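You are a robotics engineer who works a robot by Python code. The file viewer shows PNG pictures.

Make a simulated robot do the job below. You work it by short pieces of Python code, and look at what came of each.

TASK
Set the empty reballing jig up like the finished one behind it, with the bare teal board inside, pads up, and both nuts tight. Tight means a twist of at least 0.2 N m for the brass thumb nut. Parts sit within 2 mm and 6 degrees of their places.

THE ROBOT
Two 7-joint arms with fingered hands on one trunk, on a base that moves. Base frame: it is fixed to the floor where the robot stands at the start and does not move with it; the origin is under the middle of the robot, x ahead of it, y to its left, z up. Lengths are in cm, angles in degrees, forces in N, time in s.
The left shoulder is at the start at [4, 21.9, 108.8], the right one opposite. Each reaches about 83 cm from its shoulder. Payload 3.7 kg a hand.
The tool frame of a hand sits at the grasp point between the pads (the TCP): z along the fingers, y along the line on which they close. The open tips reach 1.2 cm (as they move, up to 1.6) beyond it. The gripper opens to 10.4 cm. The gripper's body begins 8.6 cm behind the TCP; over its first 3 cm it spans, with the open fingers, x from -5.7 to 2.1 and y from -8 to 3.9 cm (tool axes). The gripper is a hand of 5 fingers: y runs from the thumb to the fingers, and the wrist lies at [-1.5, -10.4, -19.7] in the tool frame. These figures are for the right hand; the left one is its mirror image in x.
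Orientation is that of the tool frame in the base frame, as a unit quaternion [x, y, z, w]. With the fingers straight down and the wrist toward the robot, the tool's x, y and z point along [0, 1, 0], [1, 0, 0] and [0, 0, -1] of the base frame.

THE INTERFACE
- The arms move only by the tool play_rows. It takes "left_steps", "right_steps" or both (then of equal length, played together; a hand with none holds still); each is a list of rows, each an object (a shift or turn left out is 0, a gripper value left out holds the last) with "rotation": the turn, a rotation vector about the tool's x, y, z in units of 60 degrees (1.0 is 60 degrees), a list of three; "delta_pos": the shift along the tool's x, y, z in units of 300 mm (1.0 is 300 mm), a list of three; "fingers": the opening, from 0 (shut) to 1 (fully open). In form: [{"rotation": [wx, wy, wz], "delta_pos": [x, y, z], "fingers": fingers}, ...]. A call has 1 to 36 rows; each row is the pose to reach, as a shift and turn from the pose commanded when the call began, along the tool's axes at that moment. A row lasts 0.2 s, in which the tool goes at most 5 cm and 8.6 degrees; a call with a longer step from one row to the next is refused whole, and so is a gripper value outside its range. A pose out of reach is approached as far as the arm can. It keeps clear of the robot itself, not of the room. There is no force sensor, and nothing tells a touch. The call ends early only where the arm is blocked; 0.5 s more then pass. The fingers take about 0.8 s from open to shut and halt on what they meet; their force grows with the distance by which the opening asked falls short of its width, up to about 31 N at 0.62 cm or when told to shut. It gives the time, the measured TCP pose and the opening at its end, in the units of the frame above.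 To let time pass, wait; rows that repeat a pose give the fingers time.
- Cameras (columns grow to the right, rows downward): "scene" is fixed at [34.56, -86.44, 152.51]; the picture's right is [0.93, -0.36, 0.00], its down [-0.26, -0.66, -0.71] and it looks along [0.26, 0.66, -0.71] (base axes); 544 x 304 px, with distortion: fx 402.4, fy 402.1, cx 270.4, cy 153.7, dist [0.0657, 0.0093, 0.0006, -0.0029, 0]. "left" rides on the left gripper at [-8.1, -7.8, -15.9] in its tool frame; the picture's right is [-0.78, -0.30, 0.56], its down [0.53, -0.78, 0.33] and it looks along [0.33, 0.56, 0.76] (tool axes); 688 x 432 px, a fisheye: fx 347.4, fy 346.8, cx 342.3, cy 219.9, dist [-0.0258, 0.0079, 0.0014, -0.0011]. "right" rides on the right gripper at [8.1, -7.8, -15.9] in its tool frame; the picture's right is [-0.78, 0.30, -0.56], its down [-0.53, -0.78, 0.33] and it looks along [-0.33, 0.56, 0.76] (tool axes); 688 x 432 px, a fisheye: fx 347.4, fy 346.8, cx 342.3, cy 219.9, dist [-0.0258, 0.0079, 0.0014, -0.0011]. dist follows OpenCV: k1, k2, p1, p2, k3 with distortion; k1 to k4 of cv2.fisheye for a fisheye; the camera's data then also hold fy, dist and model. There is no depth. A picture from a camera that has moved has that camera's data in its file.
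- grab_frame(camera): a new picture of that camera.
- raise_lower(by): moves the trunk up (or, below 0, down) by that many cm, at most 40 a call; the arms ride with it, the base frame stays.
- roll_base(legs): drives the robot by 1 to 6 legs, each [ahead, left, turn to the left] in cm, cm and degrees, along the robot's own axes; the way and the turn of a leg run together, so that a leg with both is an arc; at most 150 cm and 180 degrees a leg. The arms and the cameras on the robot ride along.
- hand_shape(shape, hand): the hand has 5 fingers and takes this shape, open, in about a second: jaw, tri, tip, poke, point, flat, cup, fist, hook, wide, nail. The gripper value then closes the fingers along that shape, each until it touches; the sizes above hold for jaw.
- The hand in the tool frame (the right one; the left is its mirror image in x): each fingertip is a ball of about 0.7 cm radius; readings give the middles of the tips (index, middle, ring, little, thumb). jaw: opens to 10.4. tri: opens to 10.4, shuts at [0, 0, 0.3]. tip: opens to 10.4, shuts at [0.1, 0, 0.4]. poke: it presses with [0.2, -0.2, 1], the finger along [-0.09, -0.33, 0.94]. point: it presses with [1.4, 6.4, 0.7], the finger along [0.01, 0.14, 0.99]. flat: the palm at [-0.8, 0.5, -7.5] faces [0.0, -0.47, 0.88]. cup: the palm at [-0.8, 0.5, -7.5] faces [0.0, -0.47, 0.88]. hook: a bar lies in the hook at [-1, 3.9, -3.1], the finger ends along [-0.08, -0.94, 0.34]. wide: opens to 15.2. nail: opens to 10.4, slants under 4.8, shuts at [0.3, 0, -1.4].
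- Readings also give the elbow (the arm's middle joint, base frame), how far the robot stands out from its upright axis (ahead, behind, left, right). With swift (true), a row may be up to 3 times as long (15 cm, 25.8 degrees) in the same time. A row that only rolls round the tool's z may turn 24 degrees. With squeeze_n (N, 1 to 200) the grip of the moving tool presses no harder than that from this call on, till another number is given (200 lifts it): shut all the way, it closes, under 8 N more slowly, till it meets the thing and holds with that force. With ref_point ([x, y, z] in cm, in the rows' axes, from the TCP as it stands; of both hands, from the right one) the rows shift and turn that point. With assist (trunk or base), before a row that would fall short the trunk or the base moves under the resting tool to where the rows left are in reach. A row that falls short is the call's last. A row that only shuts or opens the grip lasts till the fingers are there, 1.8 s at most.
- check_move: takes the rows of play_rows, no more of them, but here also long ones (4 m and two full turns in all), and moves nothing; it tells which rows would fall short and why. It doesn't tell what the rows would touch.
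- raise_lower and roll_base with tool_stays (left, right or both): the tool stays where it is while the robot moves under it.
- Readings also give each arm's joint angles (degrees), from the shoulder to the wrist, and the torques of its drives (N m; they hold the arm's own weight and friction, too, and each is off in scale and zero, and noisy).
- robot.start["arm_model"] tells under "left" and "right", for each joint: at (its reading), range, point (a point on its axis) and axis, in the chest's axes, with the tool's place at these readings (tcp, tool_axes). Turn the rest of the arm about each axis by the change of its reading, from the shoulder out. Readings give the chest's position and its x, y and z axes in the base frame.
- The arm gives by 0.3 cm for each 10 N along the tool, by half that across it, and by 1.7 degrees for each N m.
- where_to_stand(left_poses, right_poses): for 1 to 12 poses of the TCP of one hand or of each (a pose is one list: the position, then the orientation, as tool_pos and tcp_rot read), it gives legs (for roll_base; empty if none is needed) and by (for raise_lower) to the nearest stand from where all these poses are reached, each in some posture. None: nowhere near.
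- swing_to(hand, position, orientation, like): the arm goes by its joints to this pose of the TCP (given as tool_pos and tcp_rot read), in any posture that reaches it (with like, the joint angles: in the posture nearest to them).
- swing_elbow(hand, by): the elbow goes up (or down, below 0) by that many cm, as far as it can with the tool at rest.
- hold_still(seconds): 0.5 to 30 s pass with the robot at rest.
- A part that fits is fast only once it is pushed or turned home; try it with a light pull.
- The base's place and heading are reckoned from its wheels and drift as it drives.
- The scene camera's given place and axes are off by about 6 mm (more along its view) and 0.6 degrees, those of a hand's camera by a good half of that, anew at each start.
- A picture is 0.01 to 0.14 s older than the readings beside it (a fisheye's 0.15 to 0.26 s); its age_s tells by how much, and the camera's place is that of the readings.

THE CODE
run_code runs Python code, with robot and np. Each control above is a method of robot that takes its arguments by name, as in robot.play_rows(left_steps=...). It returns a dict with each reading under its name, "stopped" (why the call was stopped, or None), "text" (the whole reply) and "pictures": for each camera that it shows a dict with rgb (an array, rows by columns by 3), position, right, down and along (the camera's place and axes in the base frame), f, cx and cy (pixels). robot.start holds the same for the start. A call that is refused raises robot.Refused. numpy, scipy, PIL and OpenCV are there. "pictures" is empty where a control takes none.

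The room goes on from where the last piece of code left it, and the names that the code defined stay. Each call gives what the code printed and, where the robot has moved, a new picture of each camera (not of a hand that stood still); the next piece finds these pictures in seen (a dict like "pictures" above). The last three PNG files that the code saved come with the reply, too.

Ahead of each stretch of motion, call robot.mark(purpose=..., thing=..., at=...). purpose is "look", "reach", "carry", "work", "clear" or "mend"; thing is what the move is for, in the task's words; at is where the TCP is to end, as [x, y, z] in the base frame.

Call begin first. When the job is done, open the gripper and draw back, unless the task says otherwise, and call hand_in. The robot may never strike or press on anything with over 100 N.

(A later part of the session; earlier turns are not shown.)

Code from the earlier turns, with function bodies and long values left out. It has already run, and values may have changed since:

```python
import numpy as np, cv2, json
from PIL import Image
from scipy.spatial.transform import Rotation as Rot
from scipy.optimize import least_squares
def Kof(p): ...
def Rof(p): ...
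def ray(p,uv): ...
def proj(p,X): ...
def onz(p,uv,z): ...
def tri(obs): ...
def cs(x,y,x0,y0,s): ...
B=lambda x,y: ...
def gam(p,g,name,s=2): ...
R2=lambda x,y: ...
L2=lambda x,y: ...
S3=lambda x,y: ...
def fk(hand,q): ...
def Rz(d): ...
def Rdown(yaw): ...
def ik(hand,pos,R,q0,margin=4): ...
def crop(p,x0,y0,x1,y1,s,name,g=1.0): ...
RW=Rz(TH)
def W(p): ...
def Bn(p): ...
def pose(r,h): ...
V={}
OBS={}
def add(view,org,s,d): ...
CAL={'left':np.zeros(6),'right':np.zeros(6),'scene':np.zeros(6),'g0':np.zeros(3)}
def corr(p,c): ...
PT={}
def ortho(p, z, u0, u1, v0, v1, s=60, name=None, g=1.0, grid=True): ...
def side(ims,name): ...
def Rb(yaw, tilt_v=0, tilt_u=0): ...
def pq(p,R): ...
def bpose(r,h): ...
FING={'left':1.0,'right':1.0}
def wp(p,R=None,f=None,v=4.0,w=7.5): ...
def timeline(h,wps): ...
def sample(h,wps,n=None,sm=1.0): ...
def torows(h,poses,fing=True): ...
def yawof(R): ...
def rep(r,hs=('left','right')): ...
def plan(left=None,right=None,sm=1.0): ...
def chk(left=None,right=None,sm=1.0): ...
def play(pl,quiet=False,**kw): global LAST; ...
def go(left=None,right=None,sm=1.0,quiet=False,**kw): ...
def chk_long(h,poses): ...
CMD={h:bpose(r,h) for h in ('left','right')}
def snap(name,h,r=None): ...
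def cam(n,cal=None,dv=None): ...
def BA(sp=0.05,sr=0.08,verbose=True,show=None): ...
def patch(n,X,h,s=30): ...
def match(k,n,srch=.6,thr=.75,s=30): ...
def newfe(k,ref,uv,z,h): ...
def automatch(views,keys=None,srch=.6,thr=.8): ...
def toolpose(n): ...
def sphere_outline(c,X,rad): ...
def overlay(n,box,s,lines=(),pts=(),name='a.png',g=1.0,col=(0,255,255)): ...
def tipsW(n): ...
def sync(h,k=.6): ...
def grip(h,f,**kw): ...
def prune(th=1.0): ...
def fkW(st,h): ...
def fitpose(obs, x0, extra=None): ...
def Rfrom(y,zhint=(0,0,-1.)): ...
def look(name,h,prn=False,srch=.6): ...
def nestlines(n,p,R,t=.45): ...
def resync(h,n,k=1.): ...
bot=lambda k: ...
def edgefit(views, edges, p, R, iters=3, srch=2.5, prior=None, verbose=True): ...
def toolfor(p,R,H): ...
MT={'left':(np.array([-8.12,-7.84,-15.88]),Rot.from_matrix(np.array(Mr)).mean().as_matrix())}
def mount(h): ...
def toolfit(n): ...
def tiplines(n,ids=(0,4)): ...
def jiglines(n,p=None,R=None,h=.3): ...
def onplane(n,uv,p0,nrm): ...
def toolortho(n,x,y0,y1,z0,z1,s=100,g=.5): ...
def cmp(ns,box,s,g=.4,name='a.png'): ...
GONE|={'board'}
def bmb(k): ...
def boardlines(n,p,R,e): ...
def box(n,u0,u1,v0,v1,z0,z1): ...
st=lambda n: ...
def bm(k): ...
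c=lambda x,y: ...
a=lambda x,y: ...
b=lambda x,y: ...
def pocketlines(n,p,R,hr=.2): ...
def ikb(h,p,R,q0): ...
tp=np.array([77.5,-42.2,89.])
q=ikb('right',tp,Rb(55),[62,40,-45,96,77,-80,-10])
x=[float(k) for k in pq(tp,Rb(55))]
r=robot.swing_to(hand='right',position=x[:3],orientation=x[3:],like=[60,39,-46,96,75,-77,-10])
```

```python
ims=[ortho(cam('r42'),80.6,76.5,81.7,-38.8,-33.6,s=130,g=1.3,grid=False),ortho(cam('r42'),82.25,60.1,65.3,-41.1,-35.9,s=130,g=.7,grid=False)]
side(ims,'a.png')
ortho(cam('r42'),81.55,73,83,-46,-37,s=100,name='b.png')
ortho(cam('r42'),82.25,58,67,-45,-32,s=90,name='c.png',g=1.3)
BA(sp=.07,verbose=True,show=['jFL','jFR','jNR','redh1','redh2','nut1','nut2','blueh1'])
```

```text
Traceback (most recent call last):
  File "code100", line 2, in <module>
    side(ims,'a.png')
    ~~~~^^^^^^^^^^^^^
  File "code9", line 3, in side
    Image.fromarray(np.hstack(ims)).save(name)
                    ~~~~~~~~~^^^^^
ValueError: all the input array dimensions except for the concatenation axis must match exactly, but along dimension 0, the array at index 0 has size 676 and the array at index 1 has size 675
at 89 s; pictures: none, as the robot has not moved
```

```python
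ims=[ortho(cam('r42'),80.6,76.5,81.7,-38.8,-33.6,s=130,g=1.3,grid=False)[:670],ortho(cam('r42'),82.25,60.1,65.3,-41.1,-35.9,s=130,g=.7,grid=False)[:670]]
side(ims,'a.png')
ortho(cam('r42'),81.55,73,83,-46,-37,s=100,name='b.png')
ortho(cam('r42'),82.25,58,67,-45,-32,s=90,name='c.png',g=1.3)
BA(sp=.07,verbose=False); print({k:v.round(2) for k,v in CAL.items()})
print([k for n,k in OBS if n=='r42'],[k for n,k in OBS if n=='l42'])
```

```text
{'left': array([-0.08,  0.14, -0.03, -0.01,  0.03, -0.02]), 'right': array([ 0.5 ,  0.04,  0.26, -0.42,  0.07, -0.29]), 'scene': array([-0.5 ,  0.35,  1.14,  0.23,  0.04,  0.29]), 'g0': array([ 0.11, -0.75, -0.18]), 'g1': array([-0.07,  0.2 , -0.02])}
['nut1', 'nut2', 'redh1', 'redh2', 'rt1', 'rt2', 'blueh1', 'blueh2', 'bt1', 'bt2', 'mat_c', 'jFR', 'jNR'] ['nut2', 'redh1', 'rt1', 'blueh1', 'blueh2', 'bt1', 'gmat', 'jNL', 'ring']
at 89 s; pictures: a.png, b.png, c.png
```

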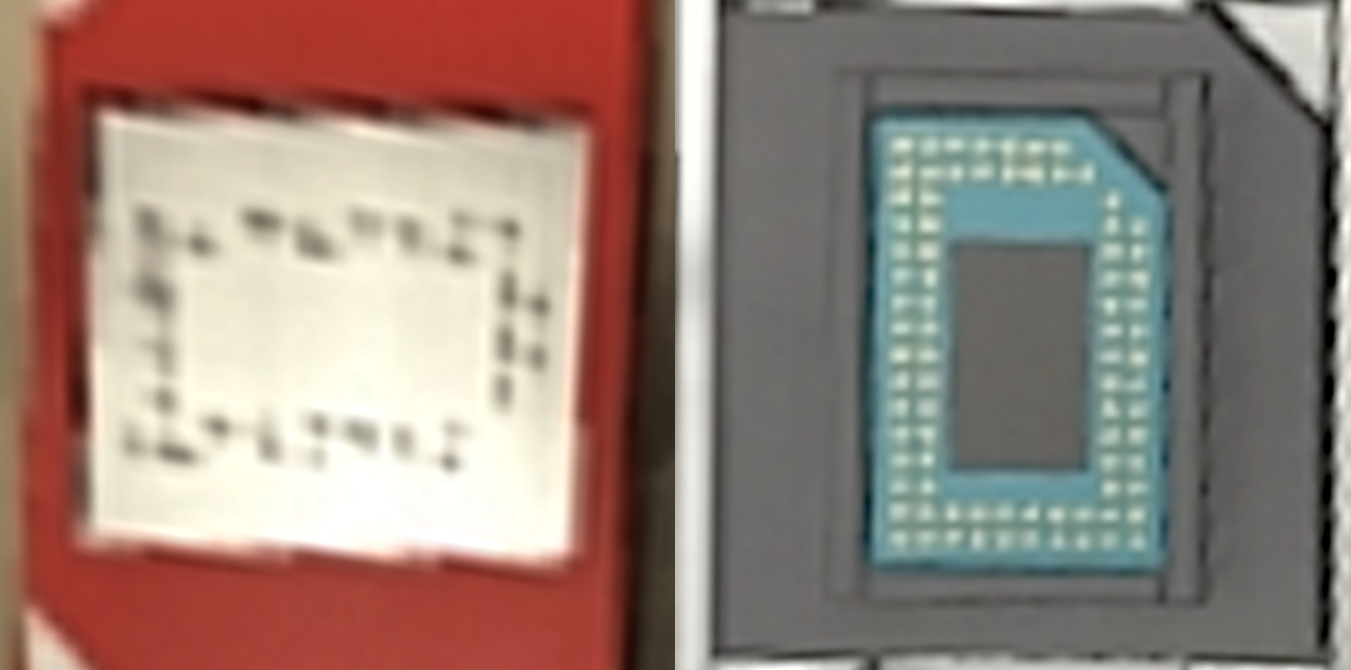

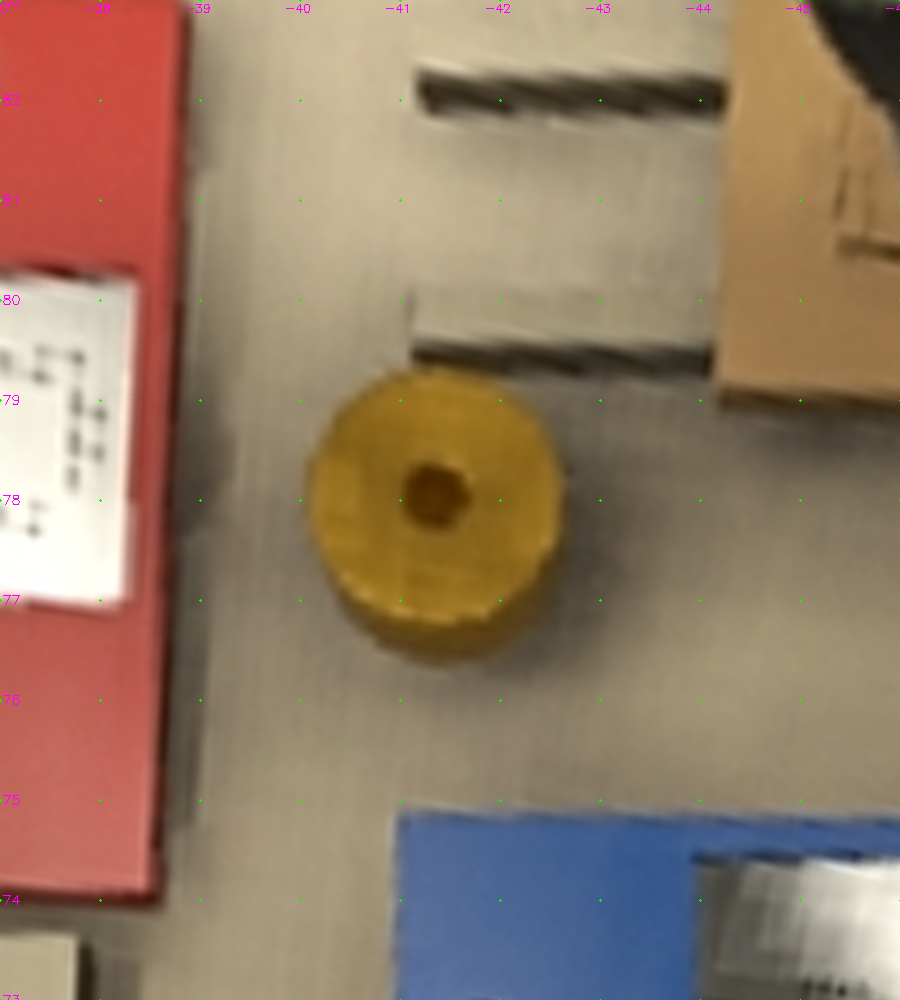

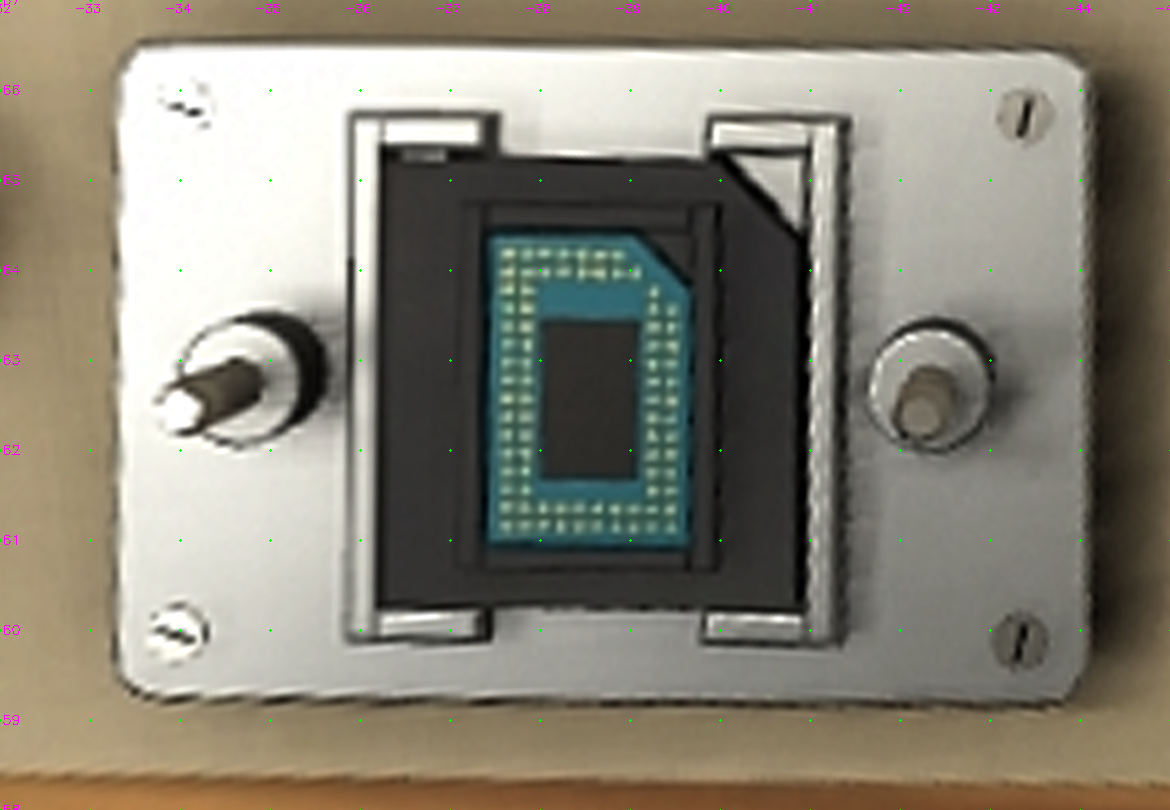

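```python
for n in ('r41','r42','r40','r36','r2'):
    v=V[n]; p,R=bpose(v['st'],'right'); c=v['p']
    print(n,p,toolfit(n)[0],'cam in tool',R.T@(Bn(c['position'])-p),fkW(v['st'],'right')[0])
for n in ('l41','l42','l40'):
    v=V[n]; p,R=bpose(v['st'],'left'); c=v['p']
    print(n,p,toolfit(n)[0],'cam in tool',R.T@(Bn(c['position'])-p),fkW(v['st'],'left')[0])
print(mount('right'),mount('left'))
overlay('r42',(260,160,420,420),4,tiplines('r42',(0,1,4)),name='a.png',g=.6);
```

```text
r41 [ 57.56 -64.57 108.77] [ 57.56 -64.59 108.51] cam in tool [  8.02  -7.85 -15.59] [ 57.66 -64.49 108.8 ]
r42 [ 77.47 -42.22  89.12] [ 77.38 -42.16  88.77] cam in tool [  8.17  -7.93 -15.59] [ 77.48 -42.1   89.09]
r40 [ 57.62 -64.69 108.8 ] [ 57.43 -64.58 108.5 ] cam in tool [  8.2   -8.09 -15.57] [ 57.56 -64.46 108.76]
r36 [ 57.63 -64.68 108.81] [ 57.43 -64.58 108.51] cam in tool [  8.2   -8.09 -15.57] [ 57.59 -64.44 108.81]
r2 [ 57.51 -64.55 108.7 ] [ 57.42 -64.54 108.57] cam in tool [  8.16  -7.96 -15.76] [ 57.51 -64.47 108.86]
l41 [ 77.55 -25.17  87.59] [ 77.45 -25.14  87.55] cam in tool [ -8.29  -7.88 -15.86] [ 77.56 -24.92  87.56]
l42 [ 77.55 -25.12  87.61] [ 77.47 -25.04  87.54] cam in tool [ -8.17  -7.82 -15.89] [ 77.48 -24.82  87.66]
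l40 [ 62.72 -38.28  82.66] [ 62.7  -38.34  82.54] cam in tool [ -8.2   -7.94 -16.08] [ 62.74 -38.11  82.75]
(array([  7.62,  -7.57, -15.95]), array([[-0.77, -0.54, -0.34],
       [ 0.3 , -0.78,  0.55],
       [-0.56,  0.32,  0.76]])) (array([ -7.99,  -7.94, -15.9 ]), array([[-0.78,  0.53,  0.33],
       [-0.3 , -0.78,  0.56],
       [ 0.56,  0.33,  0.76]]))
at 89 s; pictures: a.png
```

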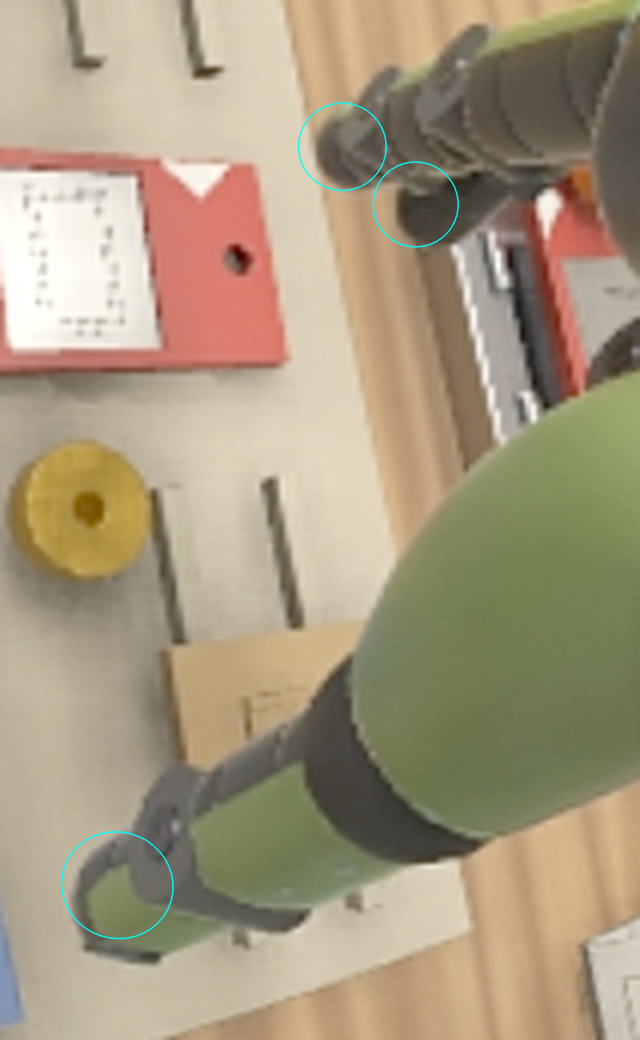

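```python
tp=np.array([77.95,-41.45,83.4])
robot.mark(purpose='reach',thing='brass thumb nut',at=list(W([77.95,-41.45,81.5])))
r=go(right=[wp([77.8,-41.7,86.],Rb(52),.42,v=1.2),wp(tp,Rb(50),.31,v=1.2)])
look('r43','right'); look('l43','left')
ims=[overlay('r43',(270,180,400,350),5,tiplines('r43',(0,1,4)),name=None,g=.6)]
def rtips(nr,n,ids=(0,1,4)):
    v=V[nr]; p,R=toolfit(nr); T=W(p+np.array(v['st'][v['hand']+'_fingertips'])@R.T); return [sphere_outline(cam(n),t,.7) for t in T[list(ids)]]
ims.append(overlay('l43',(265,60,395,230),5,rtips('r43','l43'),name=None,g=.6))
side(ims,'a.png')
```

```text
t 90.5 stopped None
right [ 77.99 -41.48  83.17] err [ 0.04 -0.03 -0.23] [0.06 0.22 0.03] yaw 50.0 w 3.15 
  q [54.3, 37.6, -47.9, 95.6, 67.4, -72.3, -6.9] tq [14.54, 2.54, 6.29, 2.9, 0.08, 0.73, -0.02] 
  tips [[0.87, 1.89, 0.3], [-0.88, 2.06, 0.31], [-2.49, -0.64, -5.75], [-3.57, -0.76, -6.34], [0.08, -1.63, 0.1]]
r43 8; 

r43 tool [ 77.78 -41.42  83.17] dv [ 0.01 -0.01 -0.02  0.03 -0.   -0.04]
l43 7; 

l43 tool [ 77.47 -25.05  87.54] dv [ 0.09  0.11 -0.01 -0.07  0.04  0.02]
at 90 s; pictures: scene, right, a.png
```

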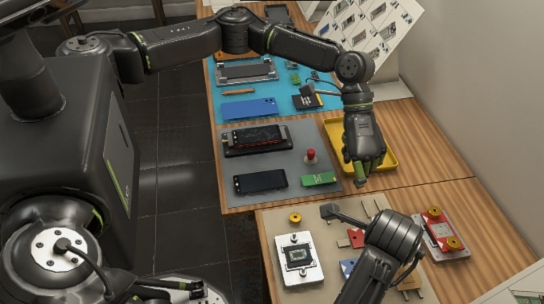

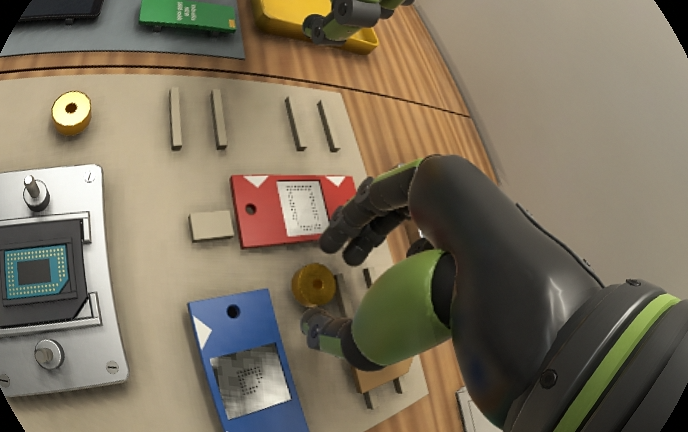

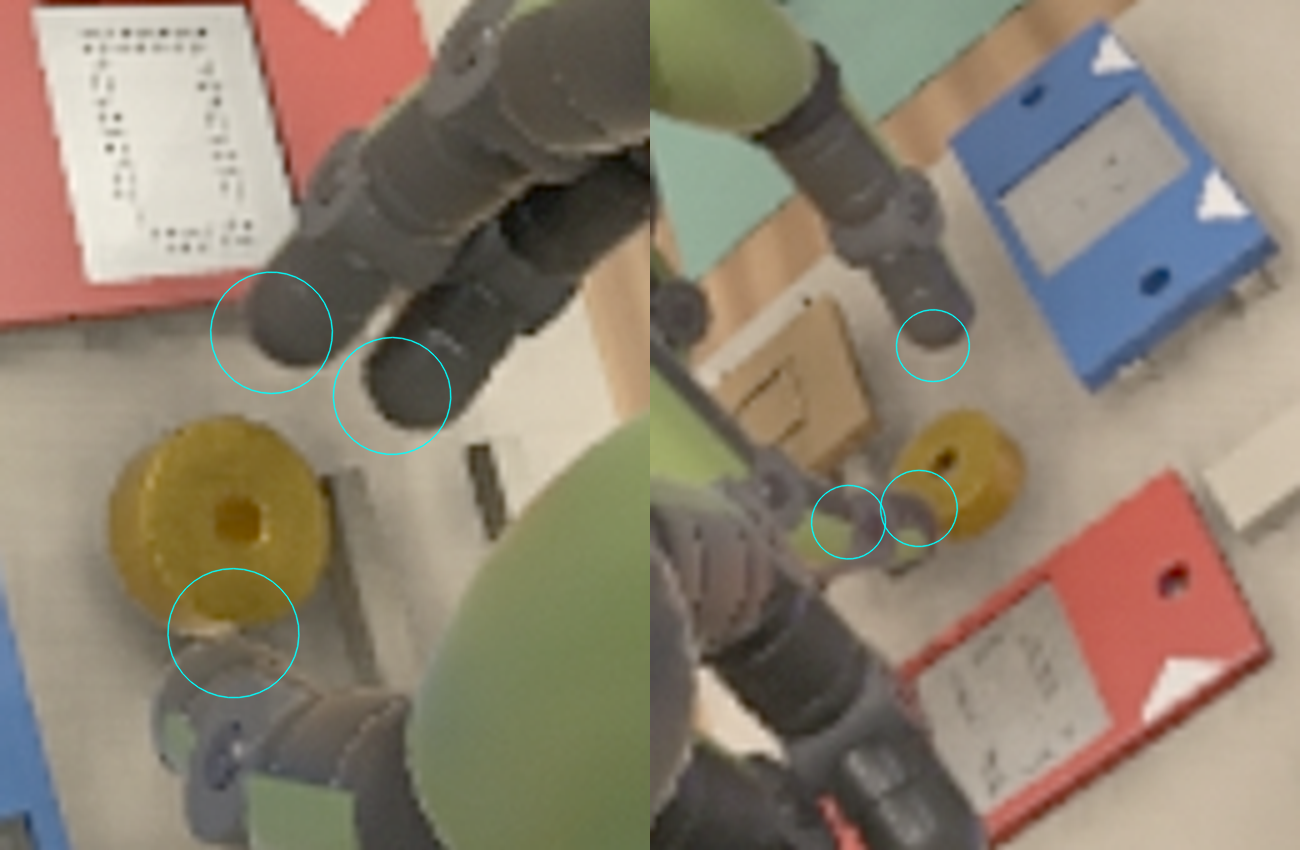

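```python
r=robot.grab_frame(camera='right'); print(r['text']); print(r.keys())
rr=robot.check_move(right_steps=[dict(delta_pos=[0,0,0.001])]); print(rr['text'])
```

```text
taken
dict_keys(['stopped', 'text', 'taken', 'pictures'])
every row is in reach
right fingertips at the last pose, as now bent (base frame): [[70.0, -53.3, 83.1], [71.2, -54.4, 83.1], [70.0, -57.5, 89.1], [70.7, -58.4, 89.7], [67.7, -56.0, 83.3]]
at 90 s; pictures: scene
```

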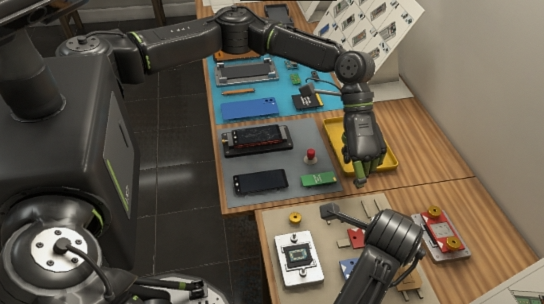

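```python
r=robot.hold_still(seconds=0.5); LAST=r; rep(r,['right'])
look('r43','right'); look('l43','left')
ims=[overlay('r43',(270,180,400,350),5,tiplines('r43',(0,1,4)),name=None,g=.6)]
ims.append(overlay('l43',(265,60,395,230),5,rtips('r43','l43'),name=None,g=.6))
side(ims,'a.png')
```

```text
t 91.0 stopped None
right [ 77.99 -41.48  83.19] err [ 0.04 -0.03 -0.21] [0.06 0.22 0.03] yaw 50.0 w 3.08 
  q [54.4, 37.6, -47.9, 95.6, 67.4, -72.3, -6.9] tq [14.6, 2.81, 6.18, 2.7, 0.1, 0.68, -0.01] 
  tips [[0.87, 2.32, 0.39], [-1.0, 2.28, 0.41], [-2.5, -0.71, -5.58], [-3.66, -0.79, -6.18], [0.07, -2.32, 0.31]]
r43 9; 

r43 tool [ 77.77 -41.43  83.21] dv [ 0.01 -0.03 -0.04  0.01  0.   -0.02]
l43 8; 

l43 tool [ 77.46 -25.04  87.55] dv [ 0.09  0.1  -0.02 -0.07  0.03  0.01]
at 91 s; pictures: scene, a.png
```

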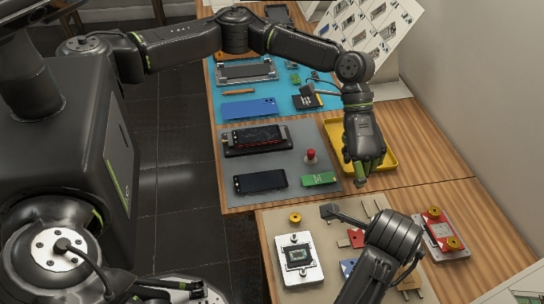

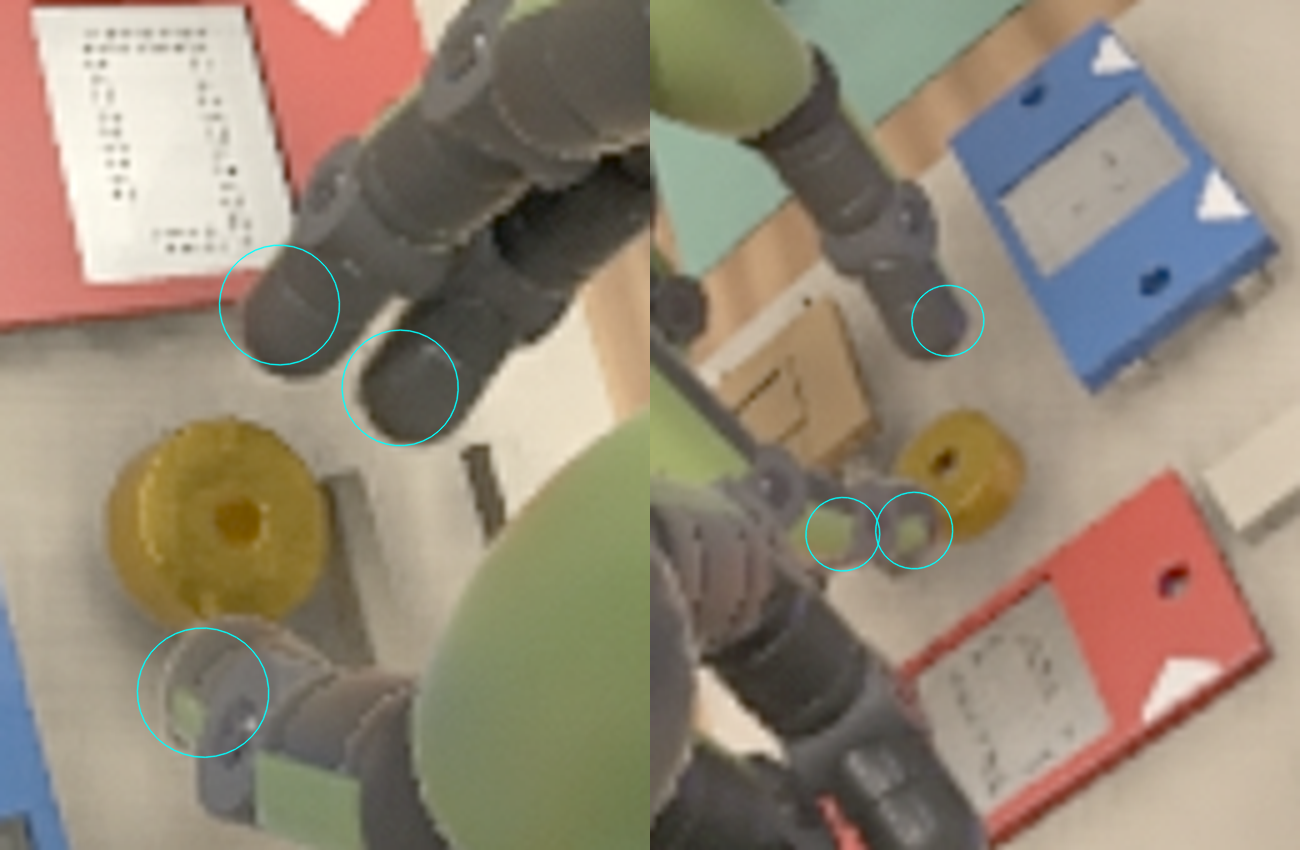

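```python
obs=[('r43','r43',0,cs(297,323,270,180,5)),('r43','r43',1,cs(413,390,270,180,5)),('r43','r43',4,cs(225,677,270,180,5)),('r43','l43',4,cs(932-650,325,265,60,5)),('r43','l43',0,cs(903-650,520,265,60,5)),
     ('r42','r42',0,cs(357,148,260,160,4)),('r42','r42',1,cs(437,206,260,160,4)),('r42','r42',4,cs(133,893,260,160,4))]
def f(d):
    out=[]
    for nr,n,i,uv in obs:
        p,R=toolfit(nr); out.append(proj(cam(n),W(p+R@(np.array(V[nr]['st']['right_fingertips'][i])+d)))[0]-uv)
    return np.concatenate(out)
s=least_squares(f,np.zeros(3)); print(s.x,s.fun.round(1))
DR=s.x.copy()
for n in ('r41','r42','r43'):
    p,R=toolfit(n); print(n,p+R@DR,bpose(V[n]['st'],'right')[0],fkW(V[n]['st'],'right')[0])
print(Bn(PT['nut2']),Bn(PT['nut1']))
```

```text
[-0.19  0.03 -0.14] [ 0.4 -3.   1.2  0.1 -0.1  3.9  0.7 -1.2 -0.4  1.7 -0.2  0.2 -2.   0.1  0.4 -1. ]
r41 [ 57.59 -64.78 108.64] [ 57.56 -64.57 108.77] [ 57.66 -64.49 108.8 ]
r42 [ 77.55 -42.26  88.89] [ 77.47 -42.22  89.12] [ 77.48 -42.1   89.09]
r43 [ 77.94 -41.53  83.35] [ 77.99 -41.48  83.19] [ 77.94 -41.37  83.48]
[ 78.   -41.35  81.62] [ 64.4  -29.24  81.56]
at 91 s; pictures: none, as the robot has not moved
```

```python
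MT['right']=(MT['right'][0]-DR,MT['right'][1])
tp=np.array([77.87,-41.55,81.58])
r=go(right=[wp([77.87,-41.55,82.7],Rb(61),None,v=1,w=6),wp(tp,Rb(61),None,v=.6)])
look('r44','right'); look('l44','left')
ims=[overlay('r44',(270,180,400,350),5,tiplines('r44',(0,1,4)),name=None,g=.6)]
ims.append(overlay('l44',(265,60,395,230),5,rtips('r44','l44'),name=None,g=.6))
side(ims,'a.png')
p,R=toolfit('r44'); print(p+np.array(r['right_fingertips'])[[0,1,4]]@R.T)
```

```text
t 92.5 stopped None
right [ 77.9  -41.62  81.67] err [ 0.03 -0.07  0.09] [-0.02 -0.11  0.08] yaw 61.1 w 3.2 
  q [53.7, 36.7, -48.0, 90.6, 74.3, -71.7, -22.3] tq [14.09, 2.67, 6.03, 2.91, 0.25, 0.74, -0.03] 
  tips [[0.87, 2.32, 0.39], [-1.0, 2.28, 0.41], [-2.5, -0.71, -5.58], [-3.66, -0.79, -6.18], [-0.05, -2.39, 0.28]]
r44 7; 

r44 tool [ 77.83 -41.58  81.59] dv [-0.12 -0.01 -0.1   0.01 -0.03 -0.08]
l44 8; 

l44 tool [ 77.45 -25.06  87.55] dv [ 0.08  0.08 -0.01 -0.07  0.04  0.02]
[[ 78.19 -39.13  81.2 ]
 [ 79.81 -40.07  81.18]
 [ 76.71 -43.7   81.3 ]]
at 92 s; pictures: scene, right, a.png
```

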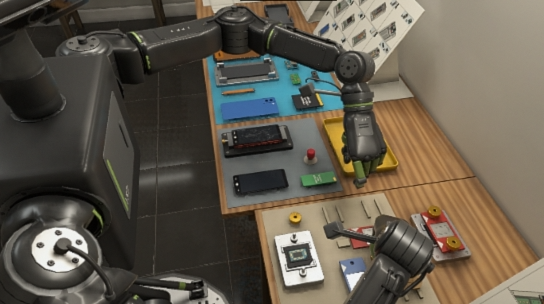

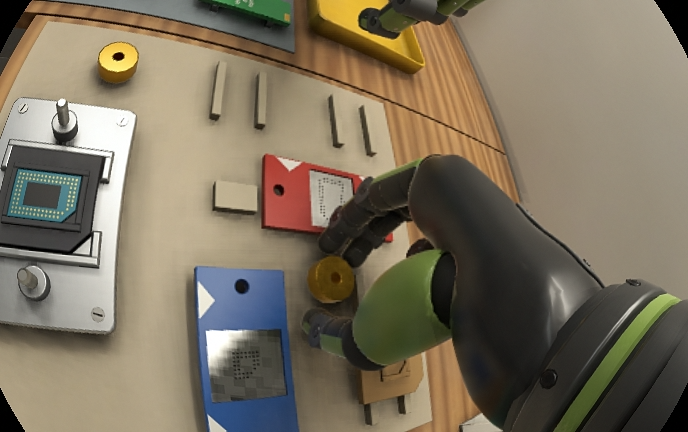

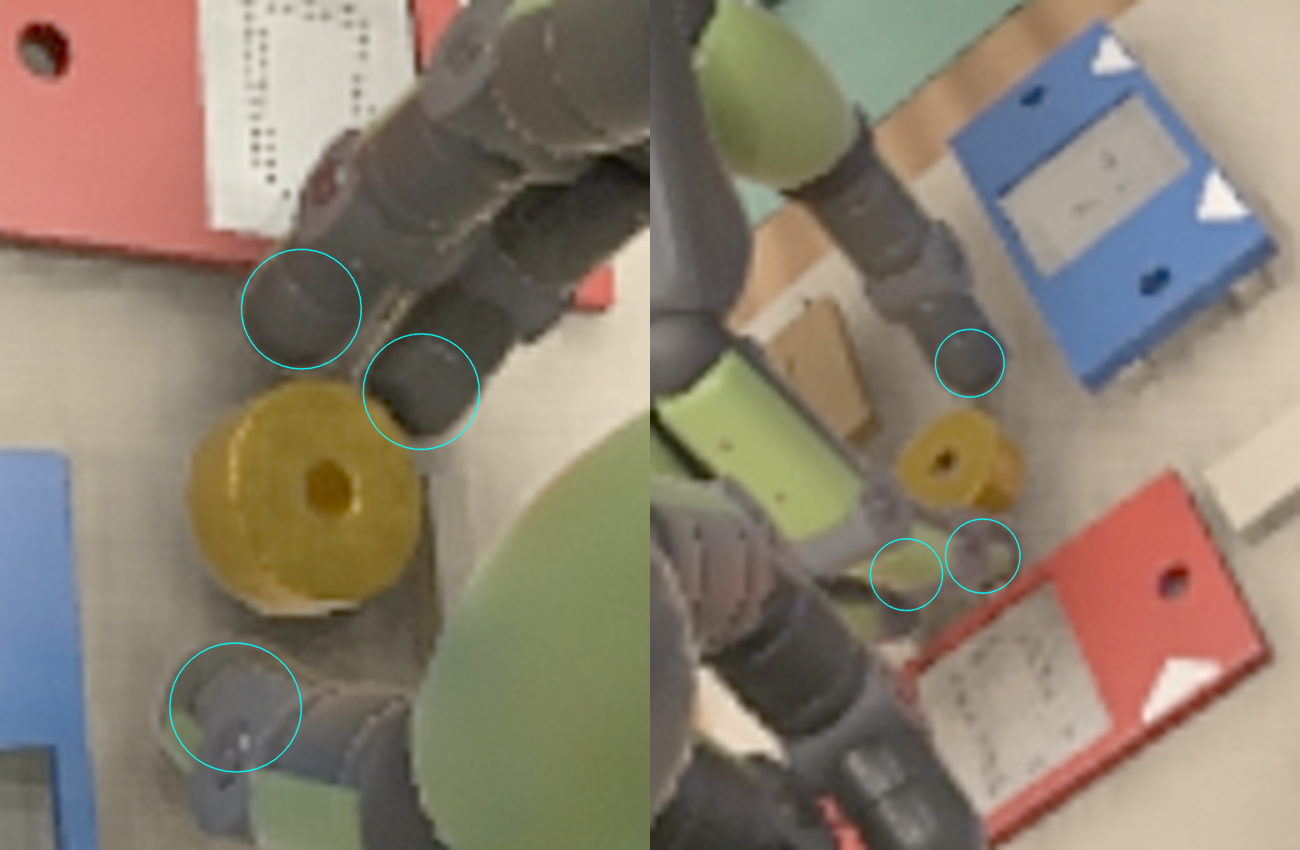

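```python
pc,Rc=CMD['right']
pg=np.array([77.92,-41.44,81.5])
r=play({'right':[(pc+(pg-pc)*.5,Rc,.24),(pg,Rc,.16),(pg,Rc,0.),(pg,Rc,0.)]},squeeze_n=12)
GONE.add('nut2')
look('r45','right')
print(toolfit('r45')[0])
overlay('r45',(270,200,400,350),7,tiplines('r45',(0,1,4)),name='a.png',g=.6);
```

```text
t 94.1 stopped None
right [ 77.88 -41.35  81.5 ] err [-0.04  0.09  0.  ] [ 0.11 -0.02 -0.02] yaw 61.0 w 2.31 
  q [53.7, 36.5, -48.1, 90.4, 74.1, -71.5, -22.3] tq [14.25, 1.83, 5.72, 2.56, 0.34, 0.6, -0.02] 
  tips [[0.9, 1.71, 0.32], [-0.93, 1.76, 0.34], [-2.52, -0.65, -6.3], [-3.59, -0.68, -6.91], [0.03, -1.67, 0.21]]
r45 6; 

r45 tool [ 77.88 -41.45  81.43] dv [-0.06 -0.04 -0.01  0.    0.01 -0.01]
[ 77.88 -41.45  81.43]
at 94 s; pictures: scene, right, a.png
```

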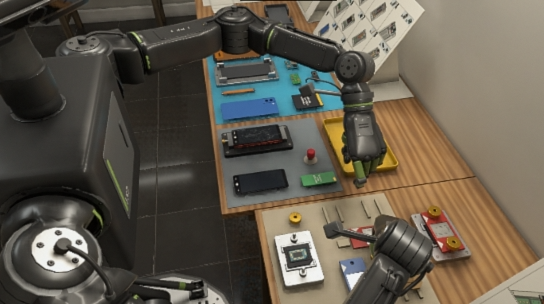

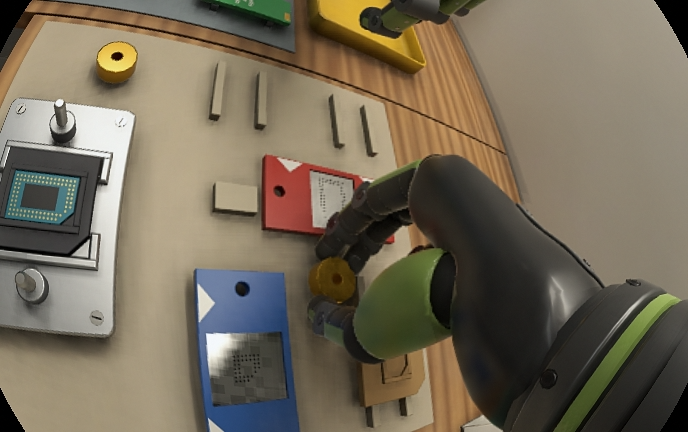

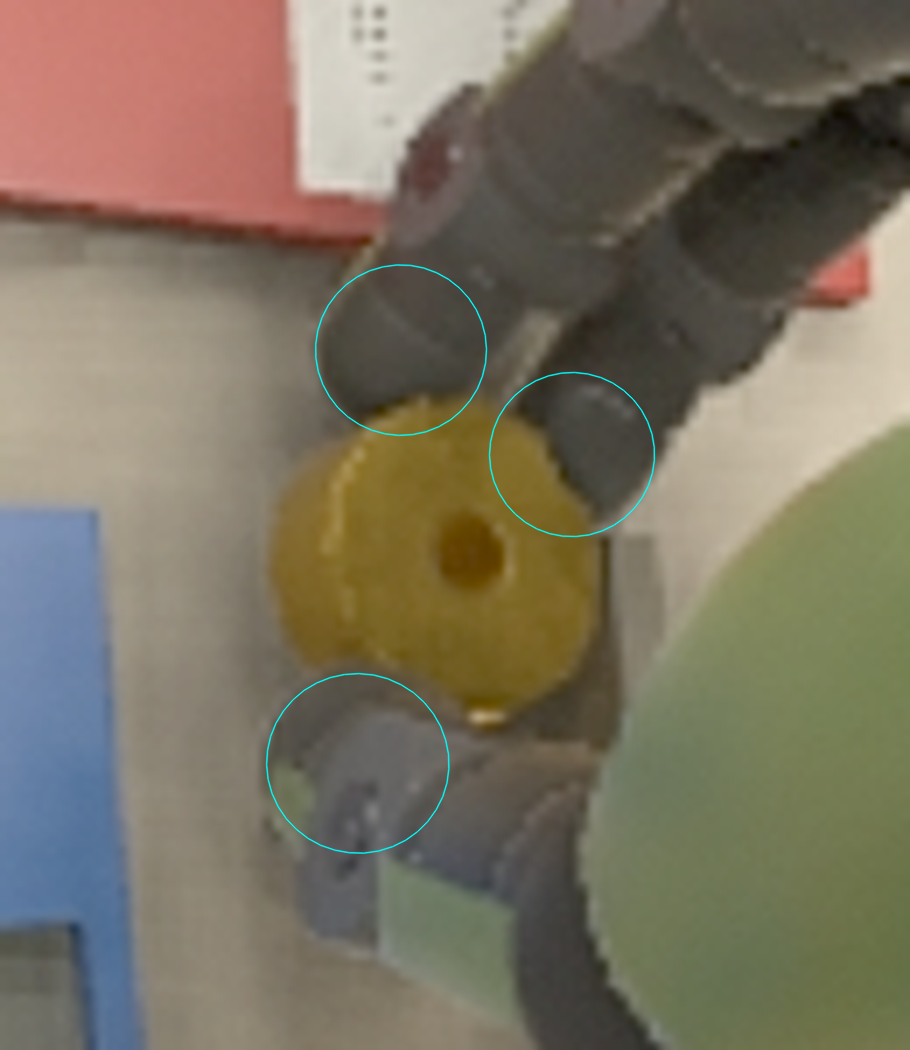

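```python
robot.mark(purpose='carry',thing='brass thumb nut',at=list(W([66,-53,87])))
pc,Rc=CMD['right']
r=go(right=[wp(pc+[0,0,.6],Rc,None,v=.4),wp(pc+[0,0,2.6],Rc,None,v=1.)])
look('r46','right'); look('l46','left')
ims=[overlay('r46',(280,220,390,340),6,tiplines('r46',(0,1,4)),name=None,g=.6)]
ims.append(overlay('l46',(265,70,375,190),6,[],name=None,g=.6))
side(ims,'a.png')
```

```text
t 95.4 stopped None
right [ 77.91 -41.56  84.15] err [-0.01 -0.12  0.05] [ 0.11 -0.02 -0.02] yaw 61.0 w 2.29 
  q [56.2, 36.8, -47.2, 91.5, 75.3, -74.4, -20.7] tq [15.17, 2.46, 6.32, 2.54, 0.37, 0.65, -0.02] 
  tips [[0.9, 1.71, 0.32], [-0.93, 1.76, 0.34], [-2.43, -0.42, -6.56], [-3.74, -0.61, -6.95], [0.03, -1.67, 0.21]]
r46 7; 
drop r46 mat_c 1.1; 
r46 tool [ 77.86 -41.53  83.93] dv [-0.19 -0.03  0.14 -0.07 -0.02  0.02]
l46 8; 

l46 tool [ 77.46 -25.06  87.56] dv [ 0.08  0.08 -0.02 -0.06  0.05  0.01]
at 95 s; pictures: scene, right, a.png
```

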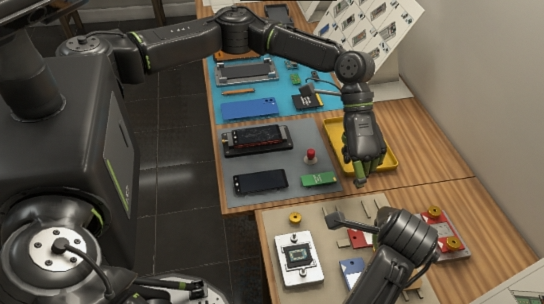

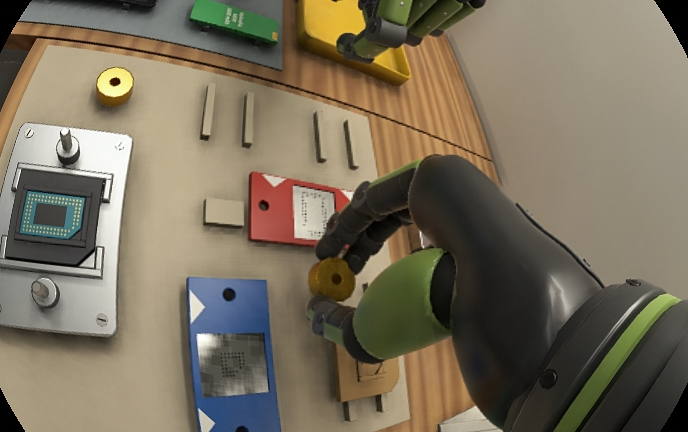

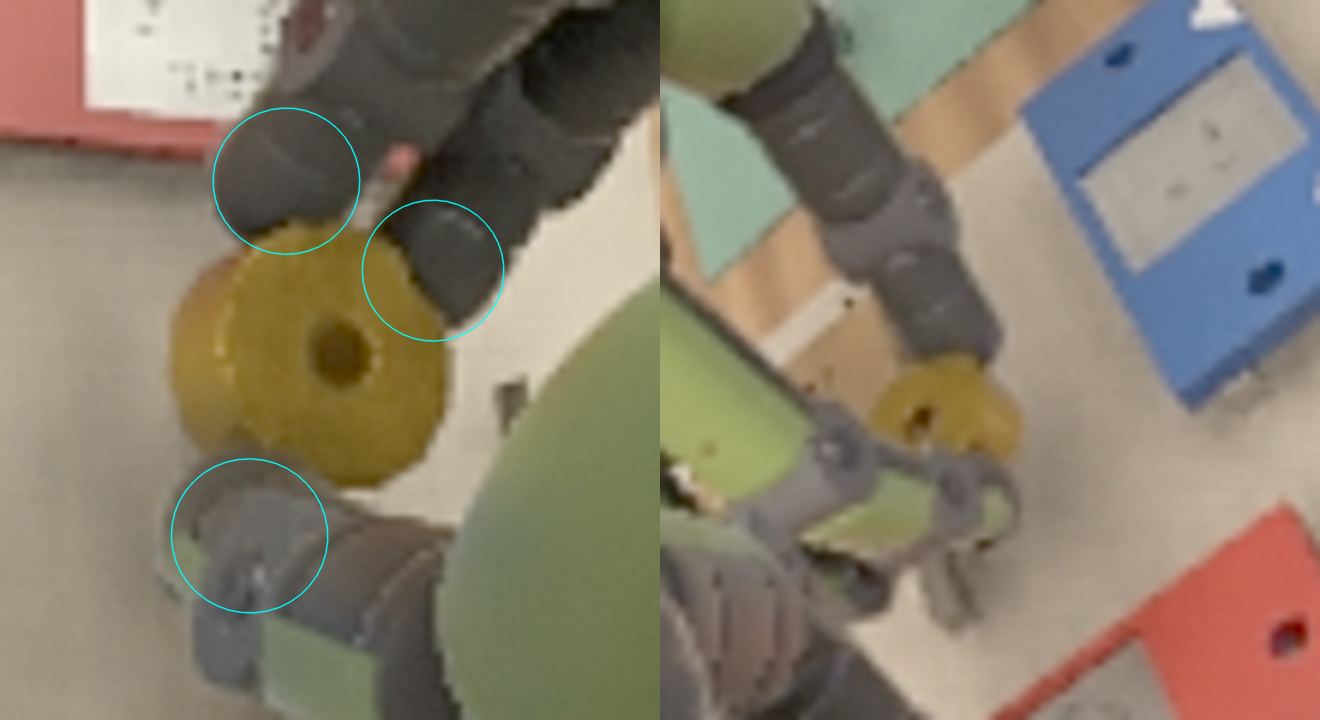

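```python
def Rn(yaw,a=-1.1,b=0): return Rb(yaw)@Rot.from_euler('xy',[a,b],degrees=True).as_matrix()
print((Bn(PT['redh1'])+Bn(PT['redh2']))/2, Bn(PT['redh2'])-Bn(PT['redh1']))
FC=np.array([79.07,-36.22,80.77])
Rl=Rn(-92); midn=np.array([-.1,-.06,-1.28])
ph=FC+[0,0,1.7]-Rl@midn; print(ph)
Rw=[wp([75,-46,86],Rb(72),None,v=3),wp([67,-53,86],Rb(100),None,v=3)]
pl_,Rl0=CMD['left']
Lw=[wp(pl_+[.1,-1,0],Rl0,None,v=.7),wp(ph+[-.1,1,2.8],Rl,None,v=3),wp(ph,Rl,None,v=1.3)]
pl=plan(Lw,Rw)
for (a,Ra,_),(b,Rb_,_) in zip(pl['left'],pl['right']): print(a.round(1),b.round(1),round(yawof(Rb_)))
chk(Lw,Rw);
```

```text
[ 79.05 -36.23  80.84] [ 7.6  -0.26  0.  ]
[ 79.17 -36.31  81.19]
[ 77.5 -25.3  87.5] [ 77.5 -42.1  84.4] 63
[ 77.6 -26.1  87.4] [ 76.4 -43.8  85.1] 67
[ 77.9 -28.1  86.7] [ 75.3 -45.5  85.7] 71
[ 78.3 -30.6  85.8] [ 73.8 -47.   86. ] 76
[ 78.7 -33.1  84.8] [ 72.3 -48.4  86. ] 82
[ 79.  -35.1  83.9] [ 70.7 -49.8  86. ] 87
[ 79.1 -35.7  82.8] [ 69.1 -51.2  86. ] 93
[ 79.1 -36.1  81.7] [ 67.6 -52.5  86. ] 98
[ 79.2 -36.3  81.2] [ 67. -53.  86.] 100
9 rows: every row is in reach
left fingertips at the last pose, as now bent (base frame): [[70.3, -53.3, 82.5], [72.0, -49.9, 85.9], [73.7, -50.0, 86.7], [74.8, -50.1, 87.4], [71.8, -47.0, 82.4]]
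right fingertips at the last pose, as now bent (base frame): [[55.2, -62.7, 85.7], [57.0, -62.6, 85.7], [58.6, -64.8, 92.6], [59.8, -65.1, 93.0], [56.1, -66.0, 85.8]]
at 95 s; pictures: scene
```

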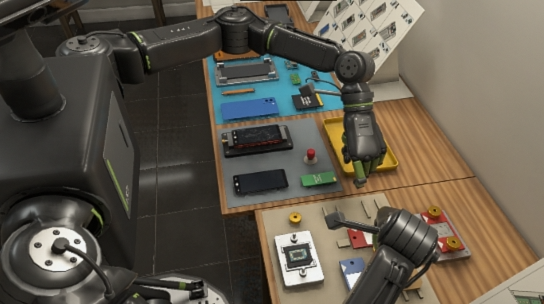

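```python
robot.mark(purpose='reach',thing='red stencil frame',at=list(W(ph-[0,0,1.8])))
r=go(Lw,Rw)
look('l47','left'); look('r47','right'); look('s47','scene')
def framelines(n,p,R,t=.68):
    L=[np.array([[4.7,2.29,z],[4.7,-2.29,z],[-4.7,-2.29,z],[-4.7,2.29,z],[4.7,2.29,z]]) for z in (0,-t)]
    a=np.linspace(0,2*np.pi,25)
    for s in (1,-1): L.append(np.c_[s*3.8+.37*np.cos(a),.37*np.sin(a),0*a])
    out=[]
    for Q in L:
        Q=np.vstack([np.linspace(Q[i],Q[i+1],6) for i in range(len(Q)-1)]); out.append(proj(cam(n),W(p+Q@R.T)))
    return out
overlay('l47',(260,170,460,400),5,tiplines('l47')+framelines('l47',FC,Rz(-1.95)),name='a.png',g=.7)
Image.fromarray(V['r47']['p']['rgb']).resize((1376,864),Image.LANCZOS).save('r.png')
p,R=toolfit('l47'); print(p+np.array(r['left_fingertips'])[[0,4]]@R.T)
```

```text
t 97.7 stopped None
left [ 79.16 -36.2   81.22] err [-0.01  0.11  0.03] [ 0.41  0.02 -0.26] yaw -92.3 w 5.03 
  q [80.5, 5.8, -87.9, 53.7, 111.5, -59.7, -53.7] tq [17.23, 0.47, 6.48, 0.4, 0.42, 0.59, 0.08] 
  tips [[-0.09, 3.13, -1.21], [0.83, -0.41, -4.69], [2.43, -0.71, -5.53], [3.54, -0.76, -6.23], [-0.05, -3.23, -1.35]]
right [ 67.09 -53.05  86.14] err [ 0.09 -0.05  0.14] [0.11 0.02 0.14] yaw 100.1 w 2.29 
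  q [50.2, 54.0, -38.8, 97.0, 103.6, -93.7, -63.9] tq [12.48, 5.3, 6.22, 1.47, 0.83, 0.25, 0.05] 
  tips [[0.9, 1.71, 0.32], [-0.93, 1.76, 0.34], [-2.43, -0.42, -6.56], [-3.74, -0.61, -6.95], [0.03, -1.67, 0.21]]
l47 7; 

l47 tool [ 79.1  -36.3   81.13] dv [ 0.09 -0.02 -0.   -0.06  0.09 -0.05]
r47 5; 

r47 tool [ 67.05 -52.97  86.02] dv [-0.04 -0.09 -0.15 -0.04  0.01  0.06]
s47 7; 

[[ 78.88 -39.4   82.38]
 [ 79.18 -33.04  82.43]]
at 98 s; pictures: scene, right, left, a.png, r.png
```

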